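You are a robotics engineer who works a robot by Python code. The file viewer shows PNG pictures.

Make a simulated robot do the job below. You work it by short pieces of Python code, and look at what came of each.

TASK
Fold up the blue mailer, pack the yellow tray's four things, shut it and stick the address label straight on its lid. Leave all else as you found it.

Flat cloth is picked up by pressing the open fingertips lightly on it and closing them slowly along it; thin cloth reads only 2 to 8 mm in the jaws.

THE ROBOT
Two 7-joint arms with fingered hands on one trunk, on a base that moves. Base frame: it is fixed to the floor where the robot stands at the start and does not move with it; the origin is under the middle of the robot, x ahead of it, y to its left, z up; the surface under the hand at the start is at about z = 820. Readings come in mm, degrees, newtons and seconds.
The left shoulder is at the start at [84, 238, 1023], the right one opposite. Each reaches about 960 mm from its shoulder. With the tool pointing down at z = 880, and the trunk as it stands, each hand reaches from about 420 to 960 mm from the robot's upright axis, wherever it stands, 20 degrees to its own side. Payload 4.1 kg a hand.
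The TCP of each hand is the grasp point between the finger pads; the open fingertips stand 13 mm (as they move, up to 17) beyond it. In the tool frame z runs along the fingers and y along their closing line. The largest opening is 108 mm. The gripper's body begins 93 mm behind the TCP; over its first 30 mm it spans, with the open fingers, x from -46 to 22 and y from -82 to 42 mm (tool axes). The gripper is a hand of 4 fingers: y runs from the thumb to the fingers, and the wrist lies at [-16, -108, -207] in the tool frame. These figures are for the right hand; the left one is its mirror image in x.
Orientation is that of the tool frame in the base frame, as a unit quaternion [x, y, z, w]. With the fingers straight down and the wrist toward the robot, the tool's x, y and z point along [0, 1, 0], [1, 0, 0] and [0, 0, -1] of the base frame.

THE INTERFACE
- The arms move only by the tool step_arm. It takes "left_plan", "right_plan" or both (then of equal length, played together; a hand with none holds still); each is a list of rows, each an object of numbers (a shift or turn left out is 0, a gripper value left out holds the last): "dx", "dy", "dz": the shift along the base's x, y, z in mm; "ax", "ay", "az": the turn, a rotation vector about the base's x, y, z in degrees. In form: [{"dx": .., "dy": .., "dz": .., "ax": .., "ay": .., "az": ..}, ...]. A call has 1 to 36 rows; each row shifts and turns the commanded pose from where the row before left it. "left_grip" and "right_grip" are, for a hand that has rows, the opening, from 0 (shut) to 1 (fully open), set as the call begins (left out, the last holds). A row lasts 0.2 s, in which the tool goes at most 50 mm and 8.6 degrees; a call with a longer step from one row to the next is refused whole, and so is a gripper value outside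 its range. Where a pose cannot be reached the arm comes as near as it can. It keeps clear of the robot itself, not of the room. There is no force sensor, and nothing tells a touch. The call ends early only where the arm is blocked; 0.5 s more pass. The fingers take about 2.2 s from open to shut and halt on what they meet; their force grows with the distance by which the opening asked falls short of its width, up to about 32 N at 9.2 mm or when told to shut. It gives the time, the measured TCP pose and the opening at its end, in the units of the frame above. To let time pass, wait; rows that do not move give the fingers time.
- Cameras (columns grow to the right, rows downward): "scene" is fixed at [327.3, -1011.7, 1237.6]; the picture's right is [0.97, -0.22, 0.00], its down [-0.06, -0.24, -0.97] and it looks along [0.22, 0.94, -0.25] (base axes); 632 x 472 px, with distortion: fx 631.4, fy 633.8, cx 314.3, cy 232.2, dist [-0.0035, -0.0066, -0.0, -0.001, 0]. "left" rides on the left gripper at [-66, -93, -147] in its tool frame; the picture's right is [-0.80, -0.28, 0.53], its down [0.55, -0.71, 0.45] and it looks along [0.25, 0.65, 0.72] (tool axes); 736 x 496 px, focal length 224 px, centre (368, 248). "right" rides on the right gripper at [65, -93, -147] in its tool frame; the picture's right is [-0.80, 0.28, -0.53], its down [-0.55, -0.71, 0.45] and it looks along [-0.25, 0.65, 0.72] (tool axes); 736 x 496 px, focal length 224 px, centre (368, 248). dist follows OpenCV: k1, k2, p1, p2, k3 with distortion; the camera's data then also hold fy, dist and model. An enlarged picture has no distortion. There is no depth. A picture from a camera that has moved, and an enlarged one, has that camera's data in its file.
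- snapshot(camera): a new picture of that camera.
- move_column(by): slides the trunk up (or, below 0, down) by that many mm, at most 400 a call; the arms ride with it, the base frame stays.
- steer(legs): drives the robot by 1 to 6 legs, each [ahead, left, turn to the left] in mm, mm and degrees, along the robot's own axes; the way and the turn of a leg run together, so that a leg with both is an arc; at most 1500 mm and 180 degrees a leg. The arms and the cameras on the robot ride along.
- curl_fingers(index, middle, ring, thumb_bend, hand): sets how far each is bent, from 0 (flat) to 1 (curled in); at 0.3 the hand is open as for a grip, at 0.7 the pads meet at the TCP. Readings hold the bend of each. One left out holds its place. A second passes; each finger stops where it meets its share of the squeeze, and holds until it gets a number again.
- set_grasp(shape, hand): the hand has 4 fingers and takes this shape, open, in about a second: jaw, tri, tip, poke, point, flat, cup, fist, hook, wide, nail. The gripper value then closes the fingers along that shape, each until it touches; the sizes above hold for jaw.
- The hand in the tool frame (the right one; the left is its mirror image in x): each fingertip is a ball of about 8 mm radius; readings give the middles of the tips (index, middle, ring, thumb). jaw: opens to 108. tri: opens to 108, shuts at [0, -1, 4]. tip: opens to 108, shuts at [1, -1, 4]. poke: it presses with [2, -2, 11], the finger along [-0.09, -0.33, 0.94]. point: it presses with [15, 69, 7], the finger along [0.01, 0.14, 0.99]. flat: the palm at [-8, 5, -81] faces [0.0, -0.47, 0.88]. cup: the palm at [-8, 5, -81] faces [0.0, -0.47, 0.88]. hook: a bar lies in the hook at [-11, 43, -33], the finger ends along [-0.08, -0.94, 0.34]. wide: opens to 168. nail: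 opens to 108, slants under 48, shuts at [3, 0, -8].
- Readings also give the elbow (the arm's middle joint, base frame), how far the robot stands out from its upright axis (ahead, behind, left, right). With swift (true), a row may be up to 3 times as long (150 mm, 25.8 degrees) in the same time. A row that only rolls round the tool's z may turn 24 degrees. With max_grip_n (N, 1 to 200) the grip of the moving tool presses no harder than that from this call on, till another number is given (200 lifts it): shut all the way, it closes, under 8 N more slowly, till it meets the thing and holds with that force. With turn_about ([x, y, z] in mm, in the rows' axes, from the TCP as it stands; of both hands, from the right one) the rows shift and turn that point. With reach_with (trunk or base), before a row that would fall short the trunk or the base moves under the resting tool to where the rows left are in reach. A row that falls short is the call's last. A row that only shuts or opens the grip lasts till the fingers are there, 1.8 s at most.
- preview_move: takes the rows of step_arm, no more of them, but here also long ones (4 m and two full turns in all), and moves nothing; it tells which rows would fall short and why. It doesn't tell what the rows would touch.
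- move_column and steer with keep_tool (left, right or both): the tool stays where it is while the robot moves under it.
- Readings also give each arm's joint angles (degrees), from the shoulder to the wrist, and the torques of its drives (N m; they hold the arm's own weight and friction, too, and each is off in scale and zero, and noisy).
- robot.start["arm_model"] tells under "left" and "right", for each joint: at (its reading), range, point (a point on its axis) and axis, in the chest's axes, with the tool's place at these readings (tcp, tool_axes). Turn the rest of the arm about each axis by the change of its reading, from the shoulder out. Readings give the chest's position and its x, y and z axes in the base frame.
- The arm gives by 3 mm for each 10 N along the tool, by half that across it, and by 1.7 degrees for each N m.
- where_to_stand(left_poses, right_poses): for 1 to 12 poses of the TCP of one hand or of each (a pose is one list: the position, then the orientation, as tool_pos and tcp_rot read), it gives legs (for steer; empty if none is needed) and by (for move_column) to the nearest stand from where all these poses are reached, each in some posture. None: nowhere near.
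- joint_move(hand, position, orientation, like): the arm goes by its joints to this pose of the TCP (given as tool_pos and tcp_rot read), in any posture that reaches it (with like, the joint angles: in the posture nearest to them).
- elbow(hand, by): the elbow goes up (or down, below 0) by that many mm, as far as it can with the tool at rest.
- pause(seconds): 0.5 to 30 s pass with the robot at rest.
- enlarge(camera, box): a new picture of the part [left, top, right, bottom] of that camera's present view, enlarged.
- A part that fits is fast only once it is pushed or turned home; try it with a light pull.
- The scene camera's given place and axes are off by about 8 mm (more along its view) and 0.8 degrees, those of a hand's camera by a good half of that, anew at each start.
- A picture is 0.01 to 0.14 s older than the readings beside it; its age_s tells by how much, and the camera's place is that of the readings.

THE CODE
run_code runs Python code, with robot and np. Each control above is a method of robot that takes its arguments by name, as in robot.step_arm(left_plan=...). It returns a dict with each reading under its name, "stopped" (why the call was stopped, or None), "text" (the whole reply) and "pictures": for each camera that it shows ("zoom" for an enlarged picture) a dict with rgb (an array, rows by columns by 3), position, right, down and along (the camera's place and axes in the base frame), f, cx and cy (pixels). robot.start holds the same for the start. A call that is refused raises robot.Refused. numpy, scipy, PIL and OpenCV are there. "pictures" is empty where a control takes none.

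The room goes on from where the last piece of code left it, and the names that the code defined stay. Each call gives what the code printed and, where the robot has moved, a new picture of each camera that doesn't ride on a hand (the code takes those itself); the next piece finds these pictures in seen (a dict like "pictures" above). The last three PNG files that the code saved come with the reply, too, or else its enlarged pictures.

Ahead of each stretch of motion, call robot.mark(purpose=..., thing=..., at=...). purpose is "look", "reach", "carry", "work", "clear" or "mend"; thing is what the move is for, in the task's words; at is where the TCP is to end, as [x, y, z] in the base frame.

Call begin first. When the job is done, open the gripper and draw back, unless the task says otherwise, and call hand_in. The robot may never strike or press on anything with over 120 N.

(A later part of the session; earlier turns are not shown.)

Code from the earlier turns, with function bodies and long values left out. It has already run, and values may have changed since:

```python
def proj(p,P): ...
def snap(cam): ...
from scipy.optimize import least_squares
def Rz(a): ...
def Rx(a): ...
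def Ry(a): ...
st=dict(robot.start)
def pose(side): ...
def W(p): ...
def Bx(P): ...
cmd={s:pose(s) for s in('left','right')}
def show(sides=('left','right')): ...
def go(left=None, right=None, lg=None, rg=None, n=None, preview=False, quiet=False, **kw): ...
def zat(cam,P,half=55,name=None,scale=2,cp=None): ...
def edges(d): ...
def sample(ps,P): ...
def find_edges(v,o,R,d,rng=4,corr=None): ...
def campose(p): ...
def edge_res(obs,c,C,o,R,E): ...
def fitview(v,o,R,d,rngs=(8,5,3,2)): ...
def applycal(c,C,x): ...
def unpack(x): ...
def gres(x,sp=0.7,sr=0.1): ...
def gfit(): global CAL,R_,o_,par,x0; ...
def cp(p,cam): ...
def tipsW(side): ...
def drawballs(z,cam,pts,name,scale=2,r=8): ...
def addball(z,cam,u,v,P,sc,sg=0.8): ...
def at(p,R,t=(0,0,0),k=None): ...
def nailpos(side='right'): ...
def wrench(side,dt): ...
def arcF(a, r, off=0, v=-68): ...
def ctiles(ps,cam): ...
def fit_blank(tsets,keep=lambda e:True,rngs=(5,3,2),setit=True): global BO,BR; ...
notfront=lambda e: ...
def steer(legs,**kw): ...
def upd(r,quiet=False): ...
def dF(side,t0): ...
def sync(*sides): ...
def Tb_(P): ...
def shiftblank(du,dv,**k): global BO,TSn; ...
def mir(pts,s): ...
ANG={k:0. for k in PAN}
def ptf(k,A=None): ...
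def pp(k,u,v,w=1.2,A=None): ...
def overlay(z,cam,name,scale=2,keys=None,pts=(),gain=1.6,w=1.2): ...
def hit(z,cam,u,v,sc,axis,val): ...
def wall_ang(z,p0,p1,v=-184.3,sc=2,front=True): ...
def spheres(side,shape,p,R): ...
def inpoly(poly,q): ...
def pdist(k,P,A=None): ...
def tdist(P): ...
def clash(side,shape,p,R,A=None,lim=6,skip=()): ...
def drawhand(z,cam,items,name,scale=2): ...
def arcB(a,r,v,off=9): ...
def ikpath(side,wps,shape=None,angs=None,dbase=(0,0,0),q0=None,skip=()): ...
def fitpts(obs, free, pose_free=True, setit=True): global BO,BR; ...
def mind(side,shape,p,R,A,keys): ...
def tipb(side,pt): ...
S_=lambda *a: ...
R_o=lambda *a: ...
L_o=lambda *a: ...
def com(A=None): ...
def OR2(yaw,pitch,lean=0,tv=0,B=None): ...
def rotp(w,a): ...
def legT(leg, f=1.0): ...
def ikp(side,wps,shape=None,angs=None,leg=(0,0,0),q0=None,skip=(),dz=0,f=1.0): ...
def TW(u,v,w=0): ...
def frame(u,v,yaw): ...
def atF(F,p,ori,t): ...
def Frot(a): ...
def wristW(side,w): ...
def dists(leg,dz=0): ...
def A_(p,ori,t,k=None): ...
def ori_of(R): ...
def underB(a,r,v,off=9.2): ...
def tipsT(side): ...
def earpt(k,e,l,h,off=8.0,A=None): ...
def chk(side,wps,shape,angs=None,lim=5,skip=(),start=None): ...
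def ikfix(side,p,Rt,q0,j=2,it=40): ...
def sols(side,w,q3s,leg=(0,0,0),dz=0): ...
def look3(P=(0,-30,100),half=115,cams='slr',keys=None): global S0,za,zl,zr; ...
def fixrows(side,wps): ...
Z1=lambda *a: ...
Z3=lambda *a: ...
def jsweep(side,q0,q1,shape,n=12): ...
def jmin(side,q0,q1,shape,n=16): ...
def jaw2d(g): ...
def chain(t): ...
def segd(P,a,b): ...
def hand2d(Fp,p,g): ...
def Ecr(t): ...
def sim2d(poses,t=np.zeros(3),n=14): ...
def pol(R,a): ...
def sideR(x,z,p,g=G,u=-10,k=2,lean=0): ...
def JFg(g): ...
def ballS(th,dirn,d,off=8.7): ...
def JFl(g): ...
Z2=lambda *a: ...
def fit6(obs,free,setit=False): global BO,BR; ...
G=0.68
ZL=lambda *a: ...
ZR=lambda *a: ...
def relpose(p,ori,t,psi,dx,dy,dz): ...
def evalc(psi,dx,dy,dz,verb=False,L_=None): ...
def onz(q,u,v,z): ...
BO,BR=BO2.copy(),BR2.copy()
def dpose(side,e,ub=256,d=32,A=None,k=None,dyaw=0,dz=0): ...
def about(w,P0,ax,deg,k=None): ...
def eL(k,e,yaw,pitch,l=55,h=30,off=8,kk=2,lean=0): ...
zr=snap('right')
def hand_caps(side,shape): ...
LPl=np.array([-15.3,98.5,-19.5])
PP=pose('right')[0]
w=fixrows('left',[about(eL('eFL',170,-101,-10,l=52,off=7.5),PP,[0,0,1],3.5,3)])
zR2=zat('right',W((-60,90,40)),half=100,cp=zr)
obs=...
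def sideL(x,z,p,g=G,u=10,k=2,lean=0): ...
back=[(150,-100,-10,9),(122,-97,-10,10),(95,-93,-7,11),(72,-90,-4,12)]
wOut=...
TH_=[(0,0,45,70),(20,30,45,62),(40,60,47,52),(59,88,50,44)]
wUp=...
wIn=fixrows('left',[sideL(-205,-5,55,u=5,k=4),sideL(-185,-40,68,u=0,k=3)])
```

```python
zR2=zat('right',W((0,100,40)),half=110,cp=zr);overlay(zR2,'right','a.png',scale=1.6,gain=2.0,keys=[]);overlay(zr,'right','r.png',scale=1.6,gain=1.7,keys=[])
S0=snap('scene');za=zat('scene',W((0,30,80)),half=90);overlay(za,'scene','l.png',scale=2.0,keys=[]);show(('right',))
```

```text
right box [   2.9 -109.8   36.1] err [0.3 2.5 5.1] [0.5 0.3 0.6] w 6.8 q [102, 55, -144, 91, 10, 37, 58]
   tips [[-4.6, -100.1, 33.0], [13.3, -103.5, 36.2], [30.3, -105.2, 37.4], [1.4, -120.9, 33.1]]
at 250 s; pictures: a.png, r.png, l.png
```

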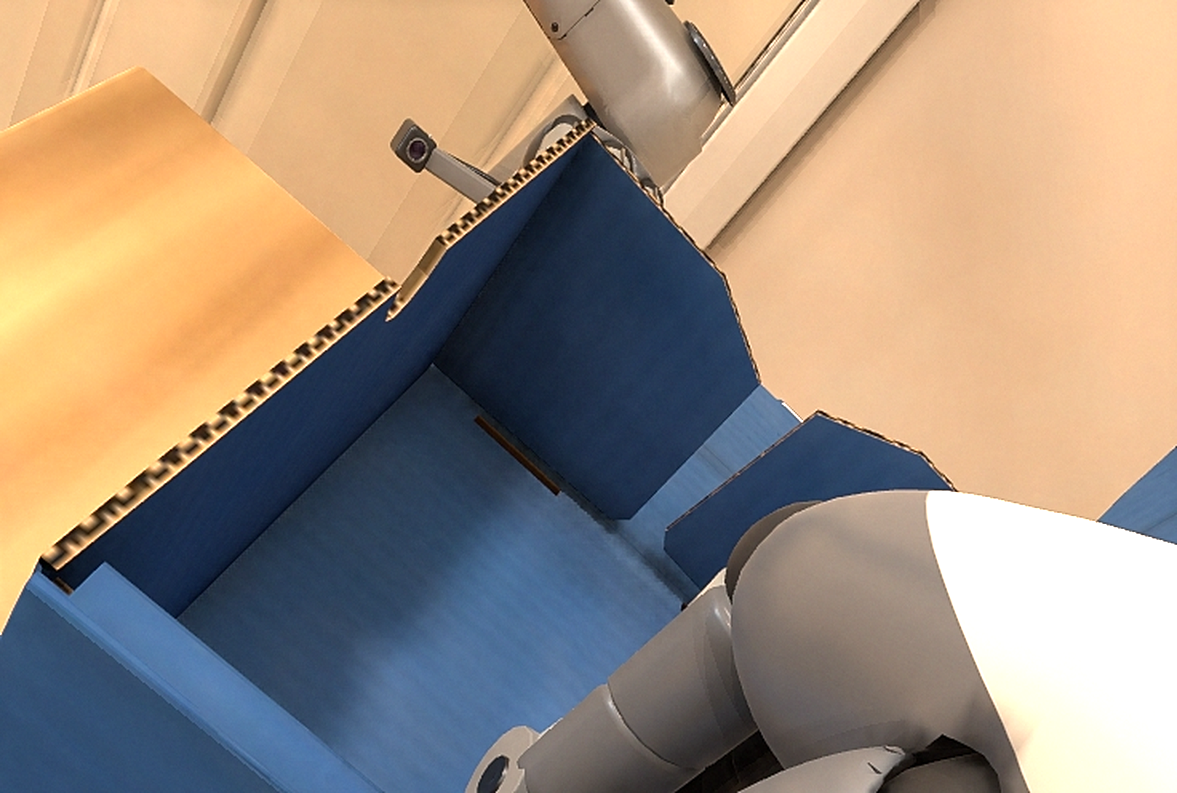

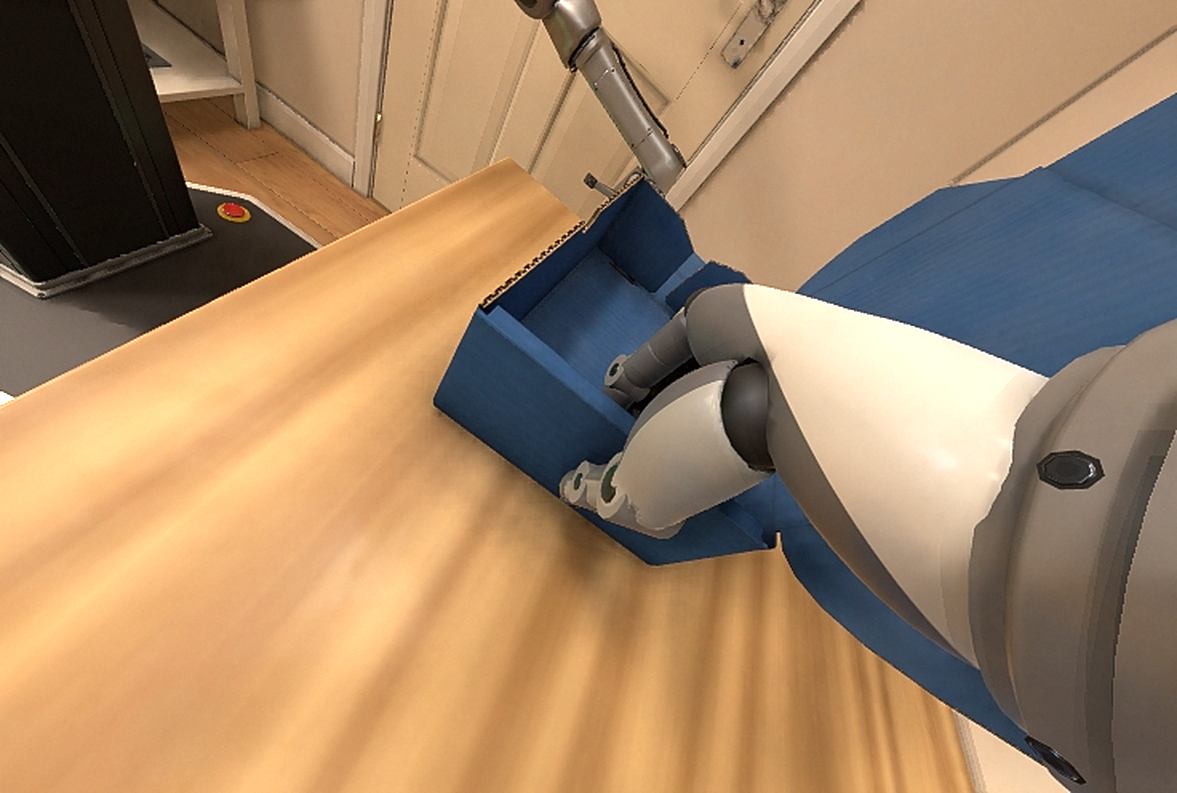

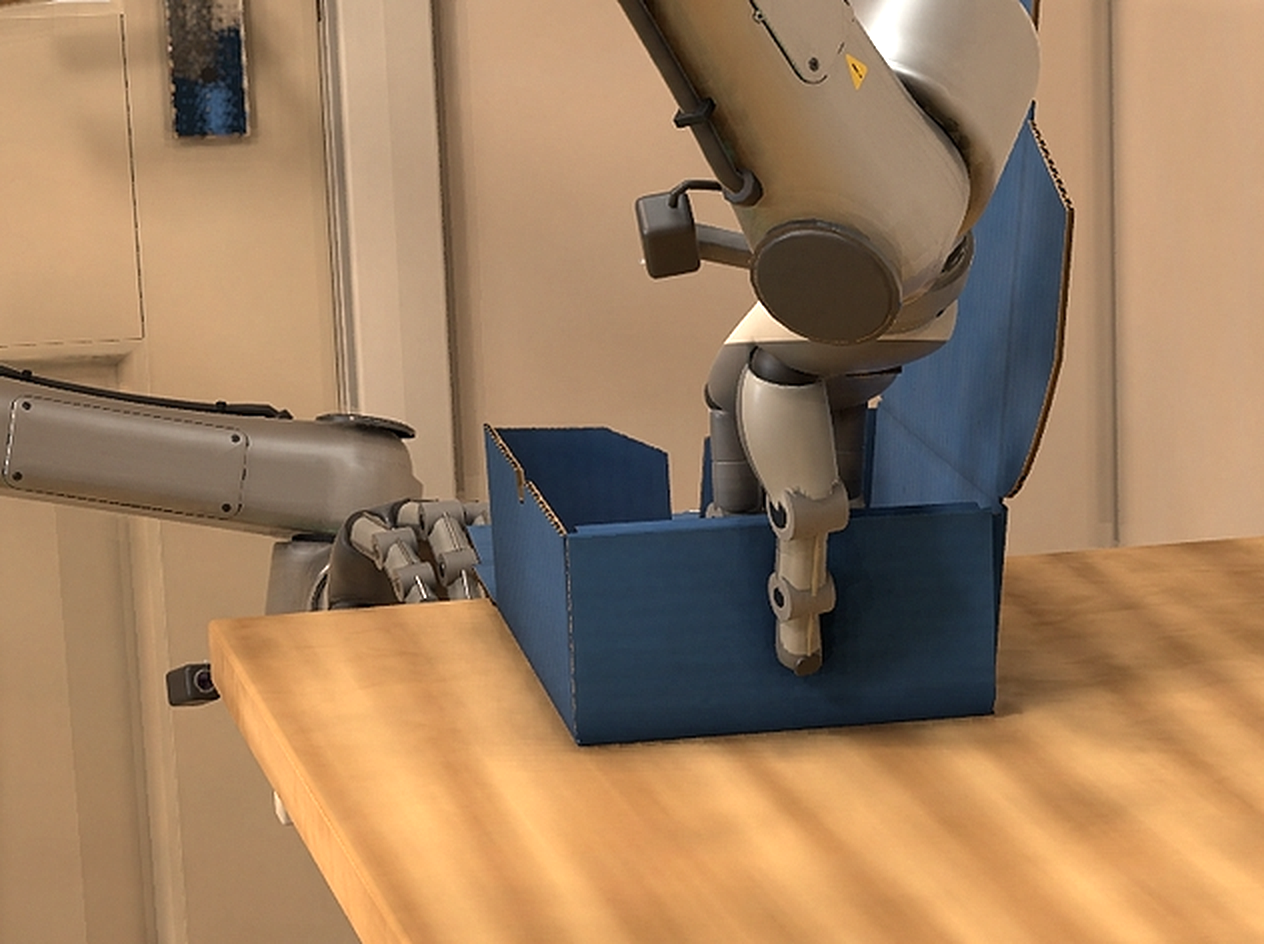

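```python
obs=[S_(580,745,'SR',-77.5,-116,0),S_(994,713,'SR',77.5,-116,0),S_(1008,508,'B',153,-113,0),S_(565,535,'F',-153,-113,0),S_(487,425,'F',-153,113,0),S_(1072,212,'dR',271.8,-171.9,1),S_(666,451,'eFL',-135.2,184.3,1),S_(467,526,'IL',-70.5,273.8,2),
ZR(720,273,'eFL',-147.8,159.3,2),ZR(760,383,'eFL',-135.2,184.3,2),ZR(628,519,'eFL',-83.5,184.3,2),ZR(593,124,'F',-153,113,1),ZR(819,413,'eBL',135.2,184.3,2),ZR(666,529,'eBL',83.5,184.3,2),ZR(557,492,'base',-25,109,2.4),ZR(477,418,'base',-55,109,2.4),ZR(43,560,'F',-153,-113,1),
R_o(433,403,'SR',-77.5,-116,0),R_o(651,567,'SR',77.5,-116,0),R_o(937,189,'dL',271.8,171.9,2),R_o(1043,166,'lid',302,105,2)]
fit6(obs,['F','B','eFL','eBL','lid','dL'],True);print(ori_of(pose('right')[1]),ori_of(pose('left')[1]));show()
print('box in table',Tb_(BO),np.degrees(np.arctan2(BR[1,0],BR[0,0]))-9.15)
```

```text
shift [18.8  1.1 -9.8] roll,pitch,dz [ 0.2 -0.3  0.6] {'F': 89.4, 'B': 84.5, 'eFL': 88.7, 'eBL': 90.7, 'lid': -1.1, 'dL': -3.8} res [0.4 1.2 0.5 0.4 1.1 1.1 0.7 0.9 0.2 0.7 0.8 0.6 0.5 0.1 0.3 0.3 0.5 1.1
 0.7 1.  2. ]
96.08470437364558 -81.06482174116826
left box [-83.7 309.2 -79.3] err [-0.8 -1.3  0. ] [-0.1 -0.3 -0.1] w 74.7 q [21, 34, -14, 58, 144, -89, -104]
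   tips [[-88.6, 287.6, -39.6], [-71.1, 291.1, -39.6], [-54.2, 297.6, -37.0], [-79.9, 323.9, -120.6]]
right box [   3.3 -112.1   36.1] err [-0.2  2.6  5.1] [0.4 0.3 0.6] w 6.8 q [102, 55, -144, 91, 10, 37, 58]
   tips [[-5.8, -103.7, 33.0], [12.4, -104.0, 36.2], [29.5, -102.8, 37.4], [3.7, -123.2, 33.1]]
box in table [ -5.11204101 169.55480119   0.        ] -3.527156131247512
at 250 s; pictures: none, as the robot has not moved
```

```python
P0,R0=cmd['right'];PP=pose('right')[0]
w1=about((P0+[0,0,5],R0),PP,[0,0,1],1,1);w2=about((P0+[0,0,5],R0),PP,[0,0,1],9,3);w3=about((P0,R0),PP,[0,0,1],9.5,1)
Rd=Rz(9.5);BOn=PP+Rd@(BO-PP);BRn=Rd@BR
BO,BR=BOn,BRn
wl=[sideL(-183,-41,69,u=0,k=3),sideL(-136,-41,70,u=0,k=2)]
go(left=wl,right=[w1,w2,w3],preview=True)
robot.mark(purpose='reach',thing='blue mailer: left side wall',at=wl[-1][0].tolist())
go(left=wl,right=[w1,w2,w3])
look3((0,60,100),130,'sr')
```

```text
every row is in reach
left fingertips at the last pose, as now bent (base frame): [[341.0, 933.0, 781.0], [358.0, 937.0, 781.0], [374.0, 945.0, 784.0], [346.0, 966.0, 699.0]]
right fingertips at the last pose, as now bent (base frame): [[447.0, 593.0, 853.0], [465.0, 598.0, 856.0], [481.0, 603.0, 858.0], [461.0, 577.0, 853.0]]
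  >> left joints allow a turn about the tool's z of: [90.0, -280.0]
  >> right joints allow a turn about the tool's z of: [190.0, -360.0]
left box [-11.8 269.1 -80. ] err [-1.8 -1.7  1. ] [ 0.1 -0.2 -0.3] w 74.7 q [22, 28, -13, 58, 141, -88, -104]
   tips [[-20.3, 249.9, -39.7], [-2.4, 250.3, -39.8], [15.3, 253.8, -37.3], [-5.7, 281.7, -121.7]]
right box [   3.8 -113.1   36.1] err [0.3 1.5 5.1] [0.7 0.1 0.3] w 6.2 q [98, 55, -138, 85, 0, 45, 60]
   tips [[-9.0, -107.5, 32.6], [12.9, -105.1, 36.2], [30.0, -104.0, 37.5], [5.5, -125.9, 33.6]]
at 252 s; pictures: scene, a.png, r.png
```

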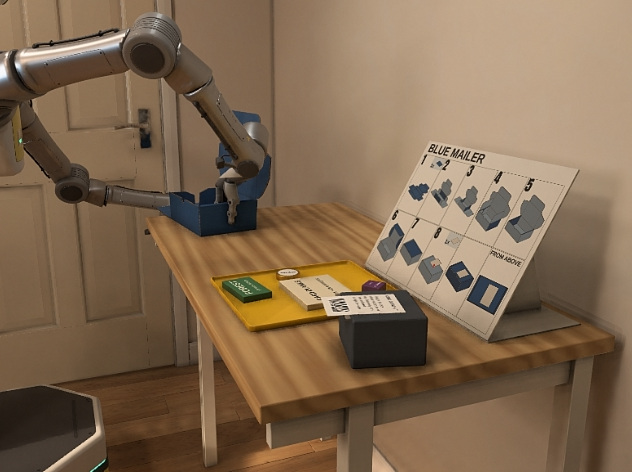

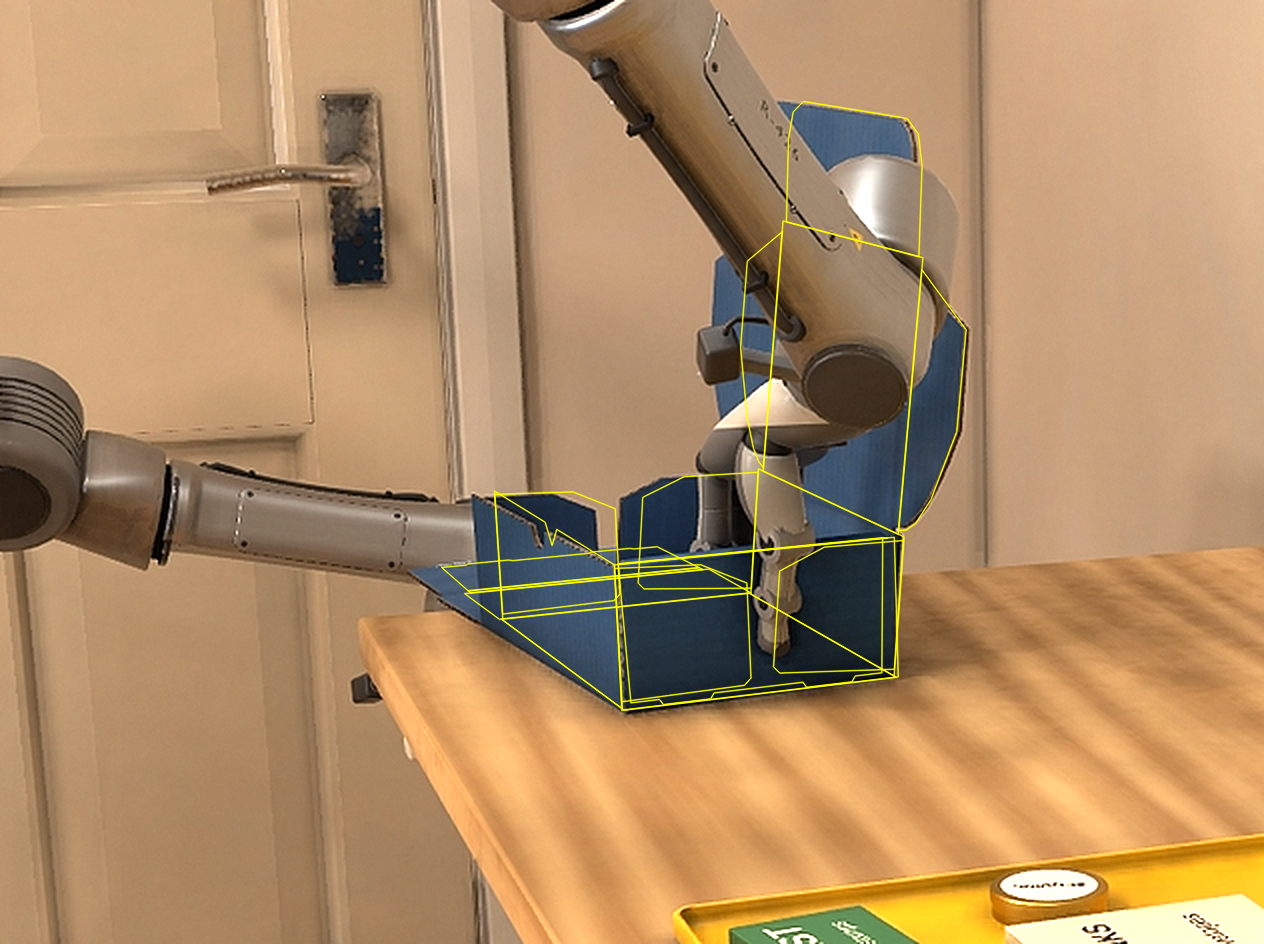

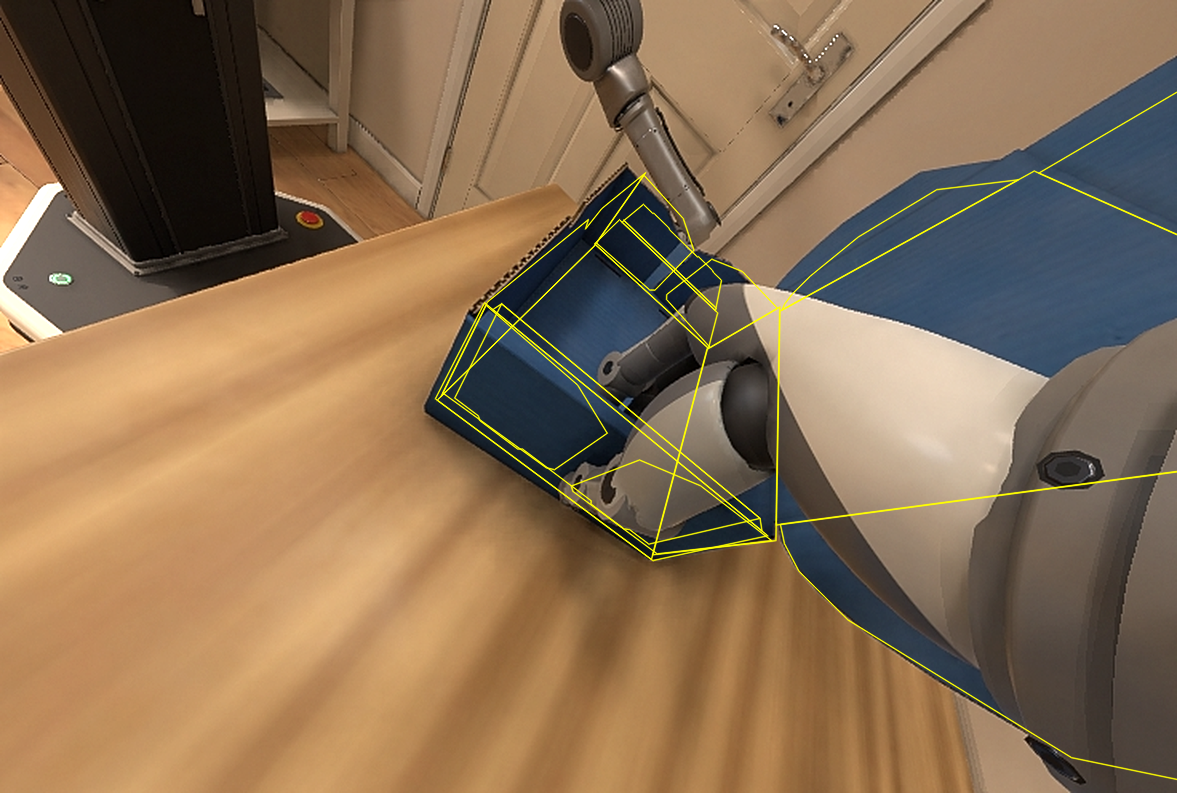

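```python
obs=[S_(625,712,'SR',-77.5,-116,0),S_(896,676,'SR',77.5,-116,0),S_(473,496,'F',-153,113,0),S_(968,328,'dR',271.8,-171.9,1),S_(596,511,'eFL',-135.2,184.3,1),S_(410,571,'IL',-70.5,273.8,2),S_(621,501,'eBL',135.2,184.3,1),S_(716,264,'dL',271.8,171.9,1),
R_o(425,410,'SR',-77.5,-116,0),R_o(466,314,'SR',-77.5,-193,0),R_o(627,165,'F',-153,113,1),R_o(918,172,'dL',271.8,171.9,2),R_o(1019,149,'lid',302,105,2)]
fit6(obs,['F','lid','dL','SL'],True);print(ori_of(pose('right')[1]),ori_of(pose('left')[1]),tipb('left',JFl(G)))
u0=float(np.clip(tipb('left',JFl(G))[0],5,16))
TH_=[(0,0,47,70),(20,30,46,62),(40,60,47,52),(59,88,50,44)]
wUp=fixrows('left',[sideL(*ballS(a,b,d),p,u=u0) for a,b,d,p in TH_]+[sideL(x,z,p,u=u0) for x,z,p in((-30,133,42),(-1,135.8,41),(25.5,129.8,40))])
go(left=wUp,preview=True)
robot.mark(purpose='work',thing='blue mailer: left side wall',at=wUp[-1][0].tolist())
go(left=wUp[:4]);show(('right',));ANG.update(SL=59,sL=14,IL=14)
look3((0,60,100),130,'slr')
```

```text
shift [-7.1 -4.5  3.1] roll,pitch,dz [-0.3  0.  -0. ] {'F': 89.3, 'lid': -0.8, 'dL': -2.5, 'SL': 0.5} res [0.7 0.7 0.  0.6 0.7 0.3 0.8 0.7 1.2 0.5 1.3 0.9 0.9]
92.70910973753566 -93.86271032892559 [ 19. 254. -40.]
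every row is in reach
left fingertips at the last pose, as now bent (base frame): [[388.0, 773.0, 952.0], [405.0, 778.0, 952.0], [421.0, 785.0, 956.0], [380.0, 842.0, 897.0]]
  >> left joints allow a turn about the tool's z of: [160.0, -20.0]
left box [  5.8 200.8  98.4] err [-0.2 -1.7  2.8] [ 0.2 -0.2 -0.3] w 74.6 q [31, 53, -31, 113, 121, -41, -56]
   tips [[-2.8, 165.8, 126.1], [14.7, 165.7, 125.8], [32.8, 168.2, 130.1], [12.1, 230.4, 66.5]]
right box [   5.  -108.8   35.8] err [0.4 1.8 4.8] [1.2 0.  0.3] w 7.3 q [98, 55, -138, 85, 0, 46, 60]
   tips [[-3.0, -101.4, 34.0], [15.5, -102.5, 36.6], [32.1, -102.9, 38.0], [5.6, -121.6, 33.2]]
at 254 s; pictures: scene, a.png, r.png, l.png
```

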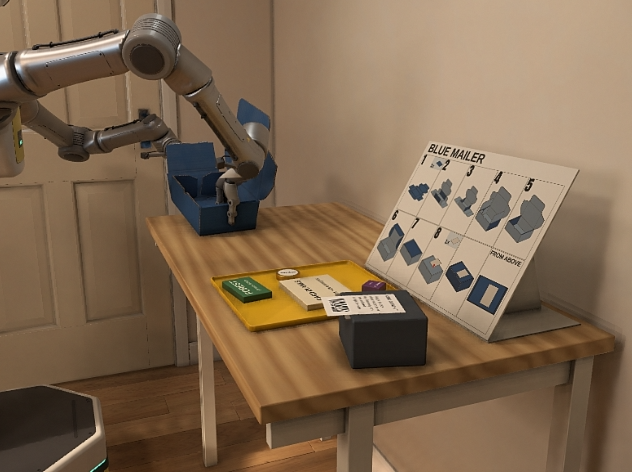

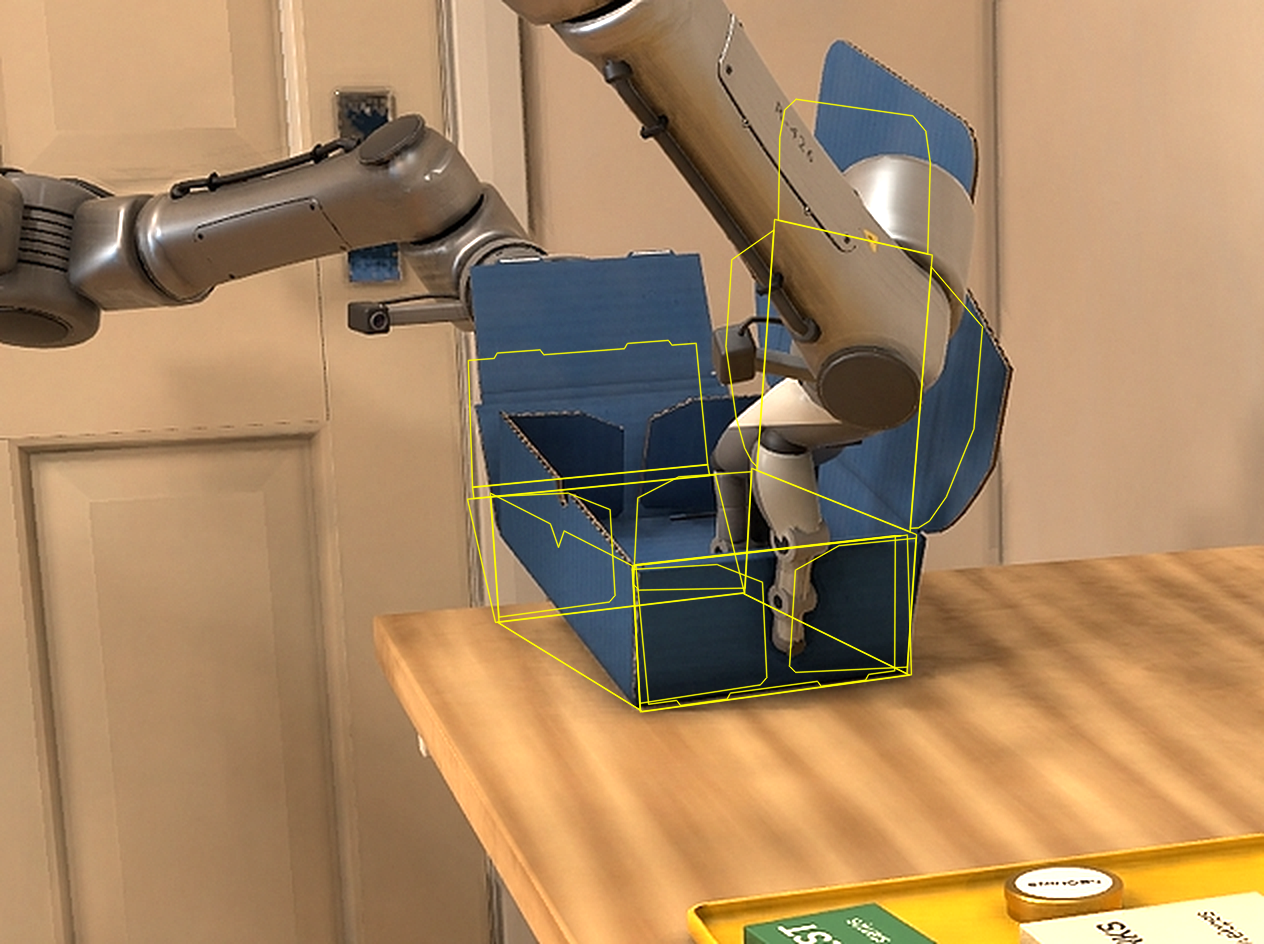

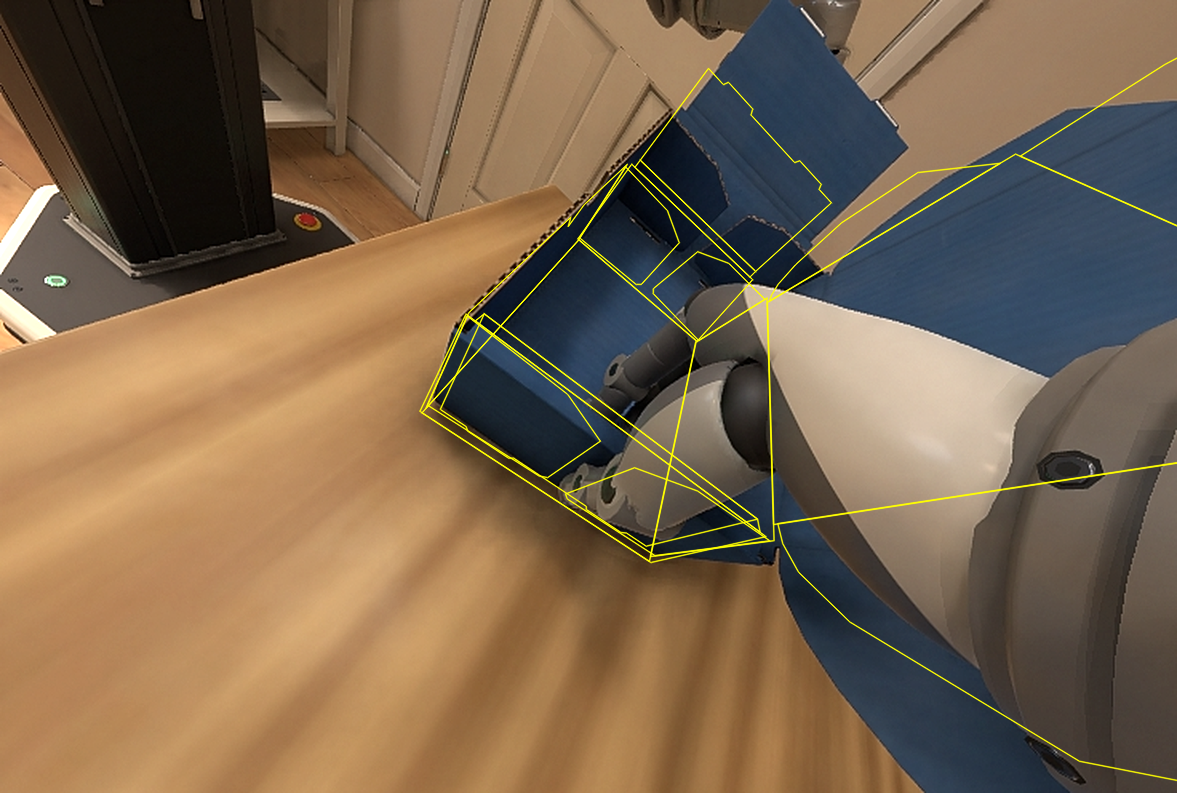

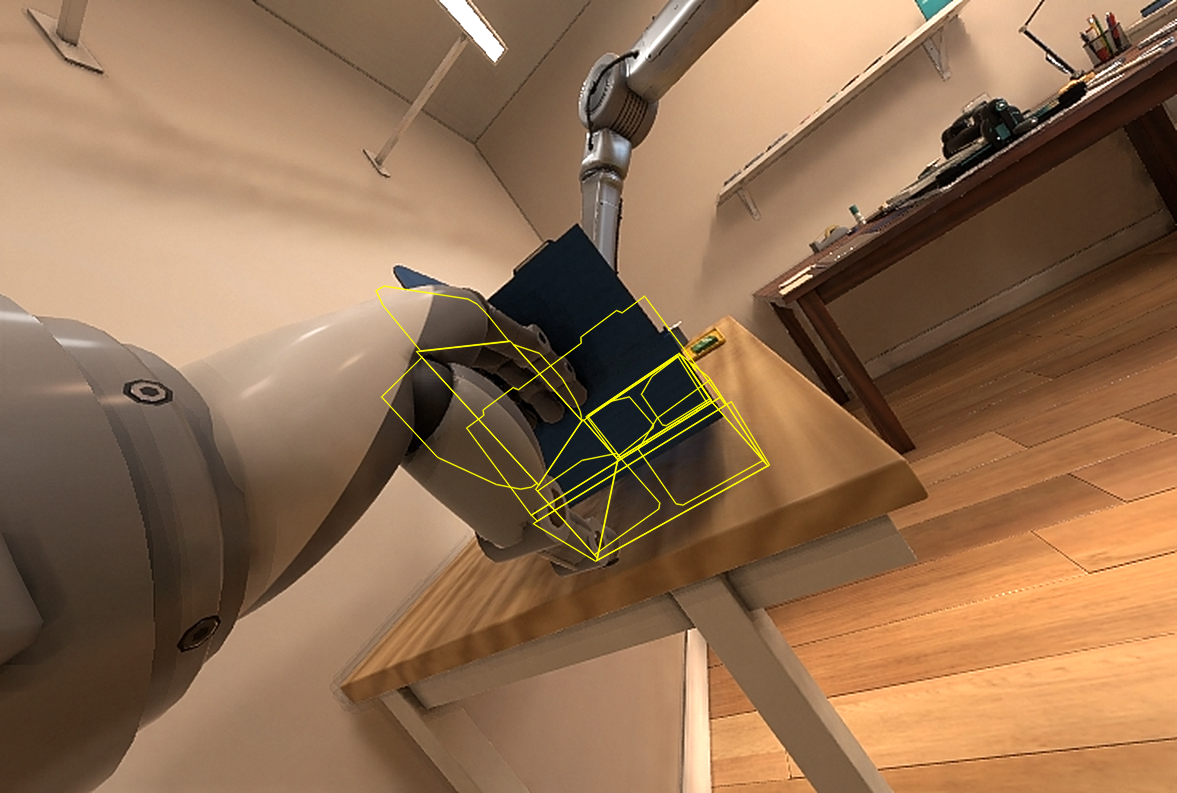

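```python
obs=[S_(638,708,'SR',-77.5,-116,0),S_(912,672,'SR',77.5,-116,0),S_(502,413,'F',-153,113,0),S_(1012,369,'dR',271.8,-171.9,1),S_(622,428,'eFL',-135.2,184.3,1),S_(470,266,'IL',-70.5,273.8,2),S_(699,254,'IL',70.5,273.8,2),S_(650,421,'eBL',135.2,184.3,1),S_(476,405,'SL',-77.5,193,1),S_(926,537,'B',153,-113,0),S_(497,533,'F',-76.3,113,0),
R_o(428,400,'SR',-77.5,-116,0),R_o(674,112,'F',-153,113,1),R_o(907,148,'IL',70.5,273.8,2),R_o(1071,109,'dL',271.8,171.9,2),L_o(578,224,'IL',-70.5,273.8,0)]
def fit6b(obs,free,roll0=0):
    def f(x):
        A=dict(ANG);A.update(zip(free,x[6:]));R=Rz(x[2])@BR@Rx(x[3])@Ry(x[4]);o=BO+BR@np.array([x[0],x[1],0])+[0,0,x[5]];out=[]
        for z,cam,sc,px,py,k,u,v,w in obs:
            q=cp(z,cam);P=o+R@pp(k,u,v,w,A);d=(P-q['position'])@q['along']
            out+=list((proj(q,P)-np.array([px,py])/sc)*d/q['f']/(1 if cam=='scene' else 1.5))
        low=min((R@np.array([a,b,0]))[2]+x[5] for a in(-76,76) for b in(-116,116))
        return np.r_[out,x[:3]/np.array([25,25,10]),x[3]/50,x[4]/5,low/1.0,(x[6:]-[ANG[k] for k in free])/60]
    s=least_squares(f,np.r_[0,0,0,roll0,0,116*np.sin(np.radians(abs(roll0))),[ANG[k] for k in free]]);x=s.x
    R=Rz(x[2])@BR@Rx(x[3])@Ry(x[4]);o=BO+BR@np.array([x[0],x[1],0])+[0,0,x[5]]
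    print('shift',x[:3].round(1),'roll,pitch,dz',x[3:6].round(1),dict(zip(free,x[6:].round(1).tolist())),'res',np.abs(s.fun[:2*len(obs)]).reshape(-1,2).max(1).round(1));return o,R,x
o_,R_,x_=fit6b(obs,['SL','sL','IL','lid','F'],14)
print('right bottom edge',Bx(o_+R_@np.array([0,-117,0])).round(1))
pt=pose('left');print('left ball in box',(R_.T@(pt[0]+pt[1]@JFl(G)-o_)).round(1))
print(jaw2d(0.03));print([round(float(v),1) for v in (BR.T@cmd['right'][1])[:,2]],Bx(cmd['right'][0]))
```

```text
shift [ 3.4  4.8 -1.3] roll,pitch,dz [12.5  0.1 25.5] {'SL': 54.2, 'sL': -14.8, 'IL': 23.3, 'lid': -1.0, 'F': 89.8} res [1.2 1.8 0.7 0.8 0.9 0.8 0.4 1.4 0.2 1.3 1.8 0.9 1.6 0.7 0.9 0.8]
right bottom edge [ 8.000e-01 -1.094e+02  1.000e-01]
left ball in box [  8.2 179.5  63.1]
([array([ 38., -90.]), array([ 43.8082, -40.0072]), array([ 26.4646, -12.7426]), array([9.62  , 4.3492])], [array([ -38., -100.]), array([-34.6564, -46.12  ]), array([-23.2564, -16.9436]), array([-10.56 ,   3.261])])
[0.0, -0.0, -1.0] [   4.56583089 -110.57608624   31.        ]
at 254 s; pictures: none, as the robot has not moved
```

```python
yw=ori_of(cmd['right'][1]);print(yw)
wr=fixrows('right',[A_((4.5,-107,30),(yw,-13,0),(0,0,0),2),A_((4.5,-104.5,30),(yw,-23,0),(0,0,0),2)])
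go(right=wr,preview=True)
robot.mark(purpose='mend',thing='blue mailer',at=wr[-1][0].tolist())
go(right=wr);show(('left',))
BO=BO+BR@np.array([1,7.5,0]);ANG.update(SL=66,sL=14,IL=14)
look3((0,60,100),130,'slr')
```

```text
92.3801453882659
every row is in reach
right fingertips at the last pose, as now bent (base frame): [[446.0, 596.0, 851.0], [464.0, 603.0, 854.0], [479.0, 608.0, 855.0], [461.0, 581.0, 857.0]]
  >> right joints allow a turn about the tool's z of: [30.0, -300.0]
right box [   4.8 -102.4   36.2] err [0.3 2.1 6.2] [2.4 0.  0.1] w 10.8 q [105, 49, -140, 87, -25, 38, 88]
   tips [[-3.2, -96.1, 31.8], [14.3, -93.8, 34.5], [31.9, -96.2, 36.7], [5.9, -116.3, 38.0]]
left box [  4.  201.3  98. ] err [-2.  -1.2  2.4] [ 0.1 -0.3 -0.4] w 74.9 q [31, 53, -30, 113, 121, -41, -56]
   tips [[-4.7, 166.4, 125.8], [13.7, 166.2, 125.7], [30.9, 168.8, 129.8], [10.3, 230.8, 66.1]]
at 255 s; pictures: scene, a.png, r.png, l.png
```

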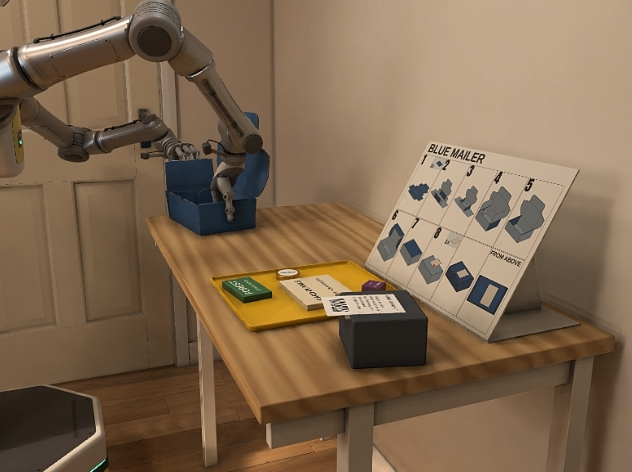

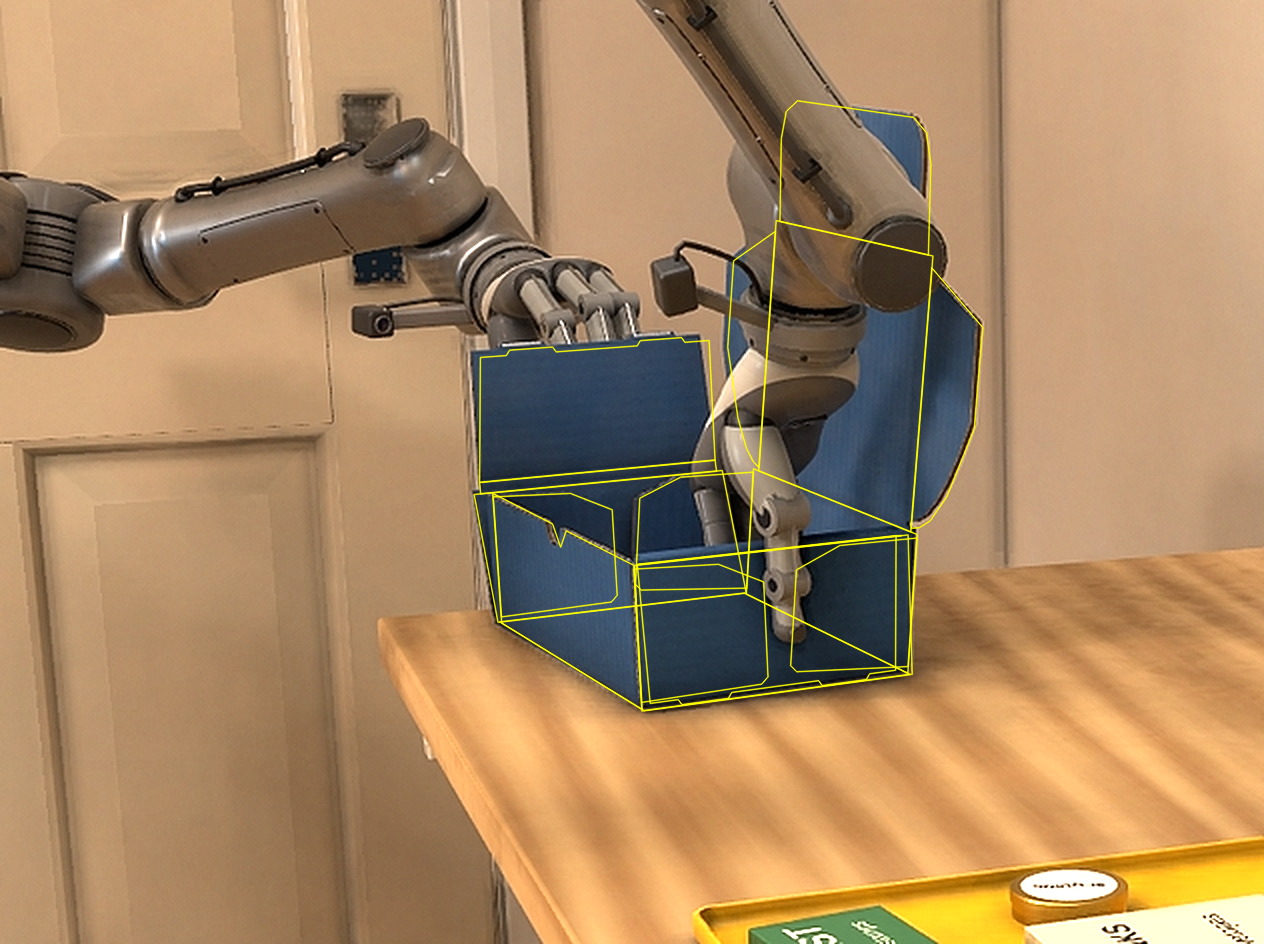

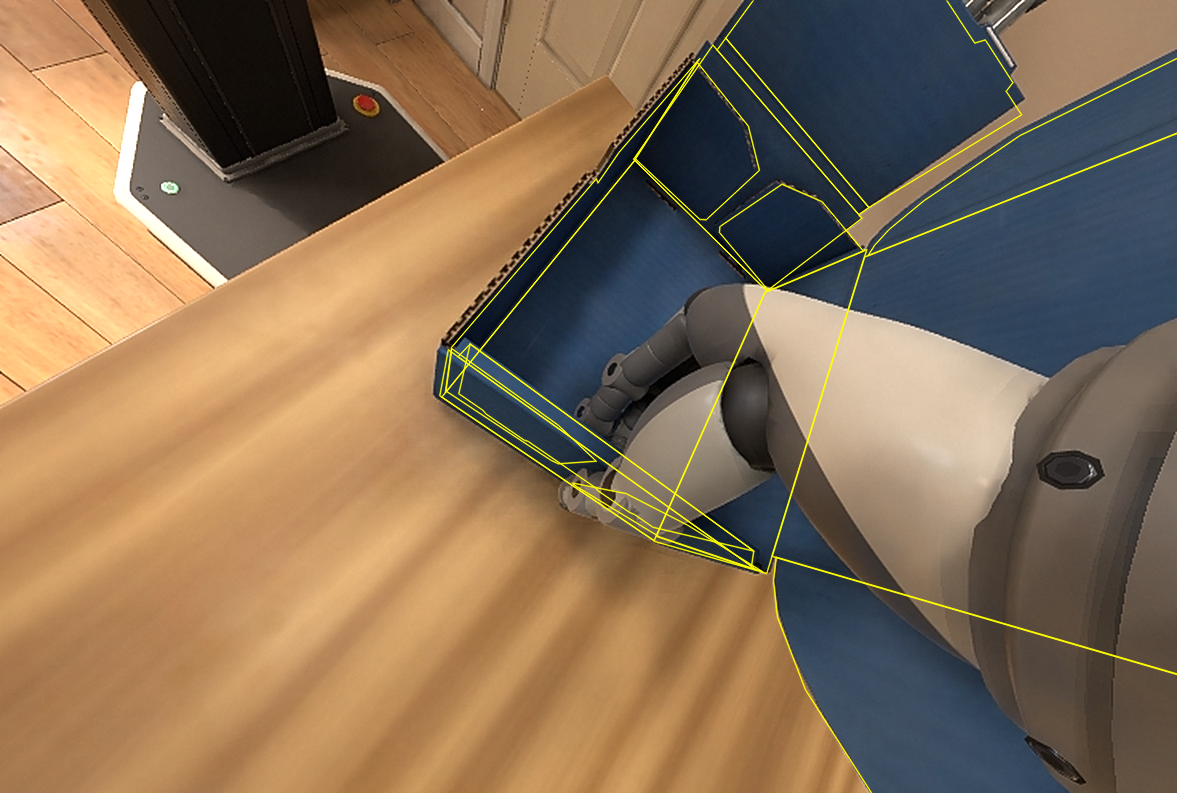

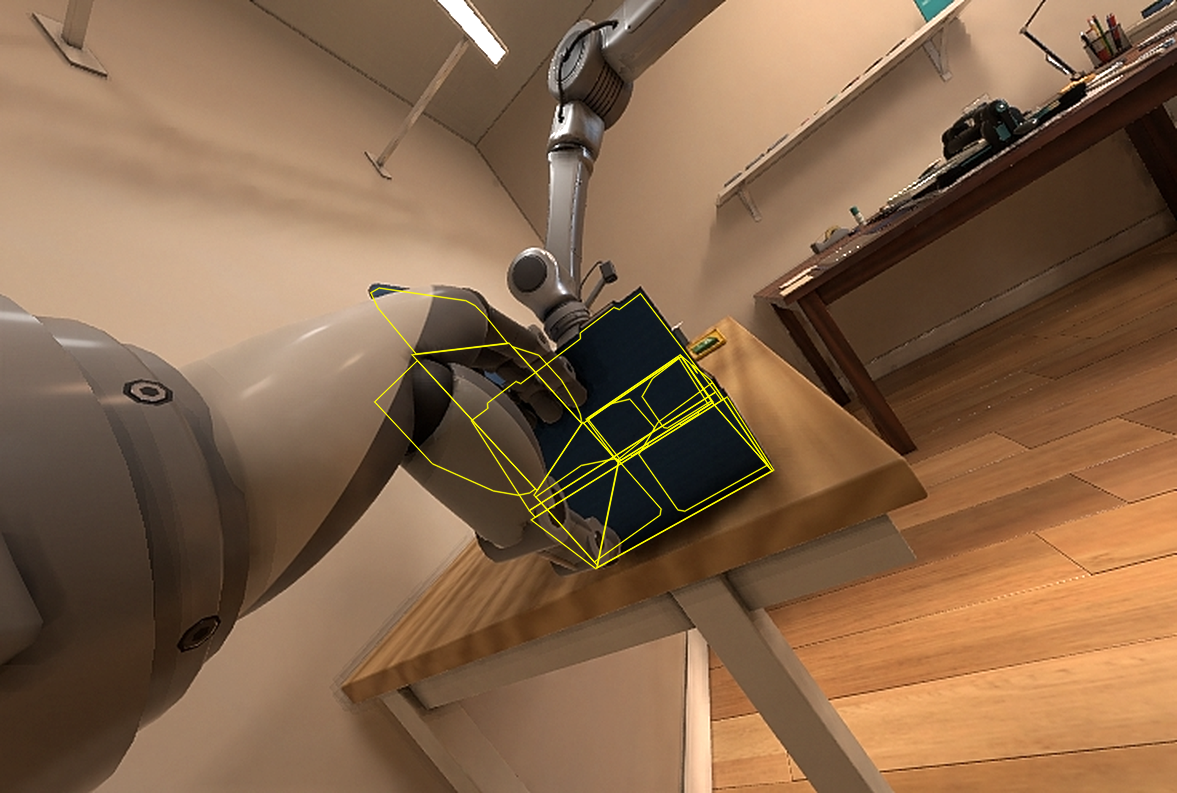

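```python
wl=fixrows('left',[sideL(x,z,p,u=13,k=k) for x,z,p,k in((-25,133,42,2),(0,135,41,2),(25.5,129.8,40,2),(41.4,116,38,2))])
wr=[A_((3.5,-112,30),(yw,-21,0),(0,0,0),2)]
robot.mark(purpose='work',thing='blue mailer: left side wall',at=wl[-1][0].tolist())
go(left=wl,right=wr);ANG.update(SL=91,sL=35,IL=22)
look3((0,60,100),130,'slr')
```

```text
>> left joints allow a turn about the tool's z of: [180.0, 0.0]
  >> right joints allow a turn about the tool's z of: [30.0, -140.0]
left box [  1.7 110.1  94.5] err [-1.3 -1.6  2.5] [-0.3 -0.  -0.5] w 75.4 q [43, 49, -47, 115, 104, -31, -39]
   tips [[-6.9, 72.7, 118.8], [9.9, 72.2, 119.0], [28.7, 74.7, 122.8], [8.0, 142.7, 65.6]]
right box [   3.8 -111.2   34.2] err [0.3 0.8 4.2] [1.9 0.2 0.3] w 8.8 q [102, 50, -135, 86, -28, 40, 88]
   tips [[-9.2, -107.3, 28.9], [13.4, -103.9, 31.9], [30.8, -104.8, 34.7], [5.0, -125.1, 35.6]]
at 257 s; pictures: scene, a.png, r.png, l.png
```

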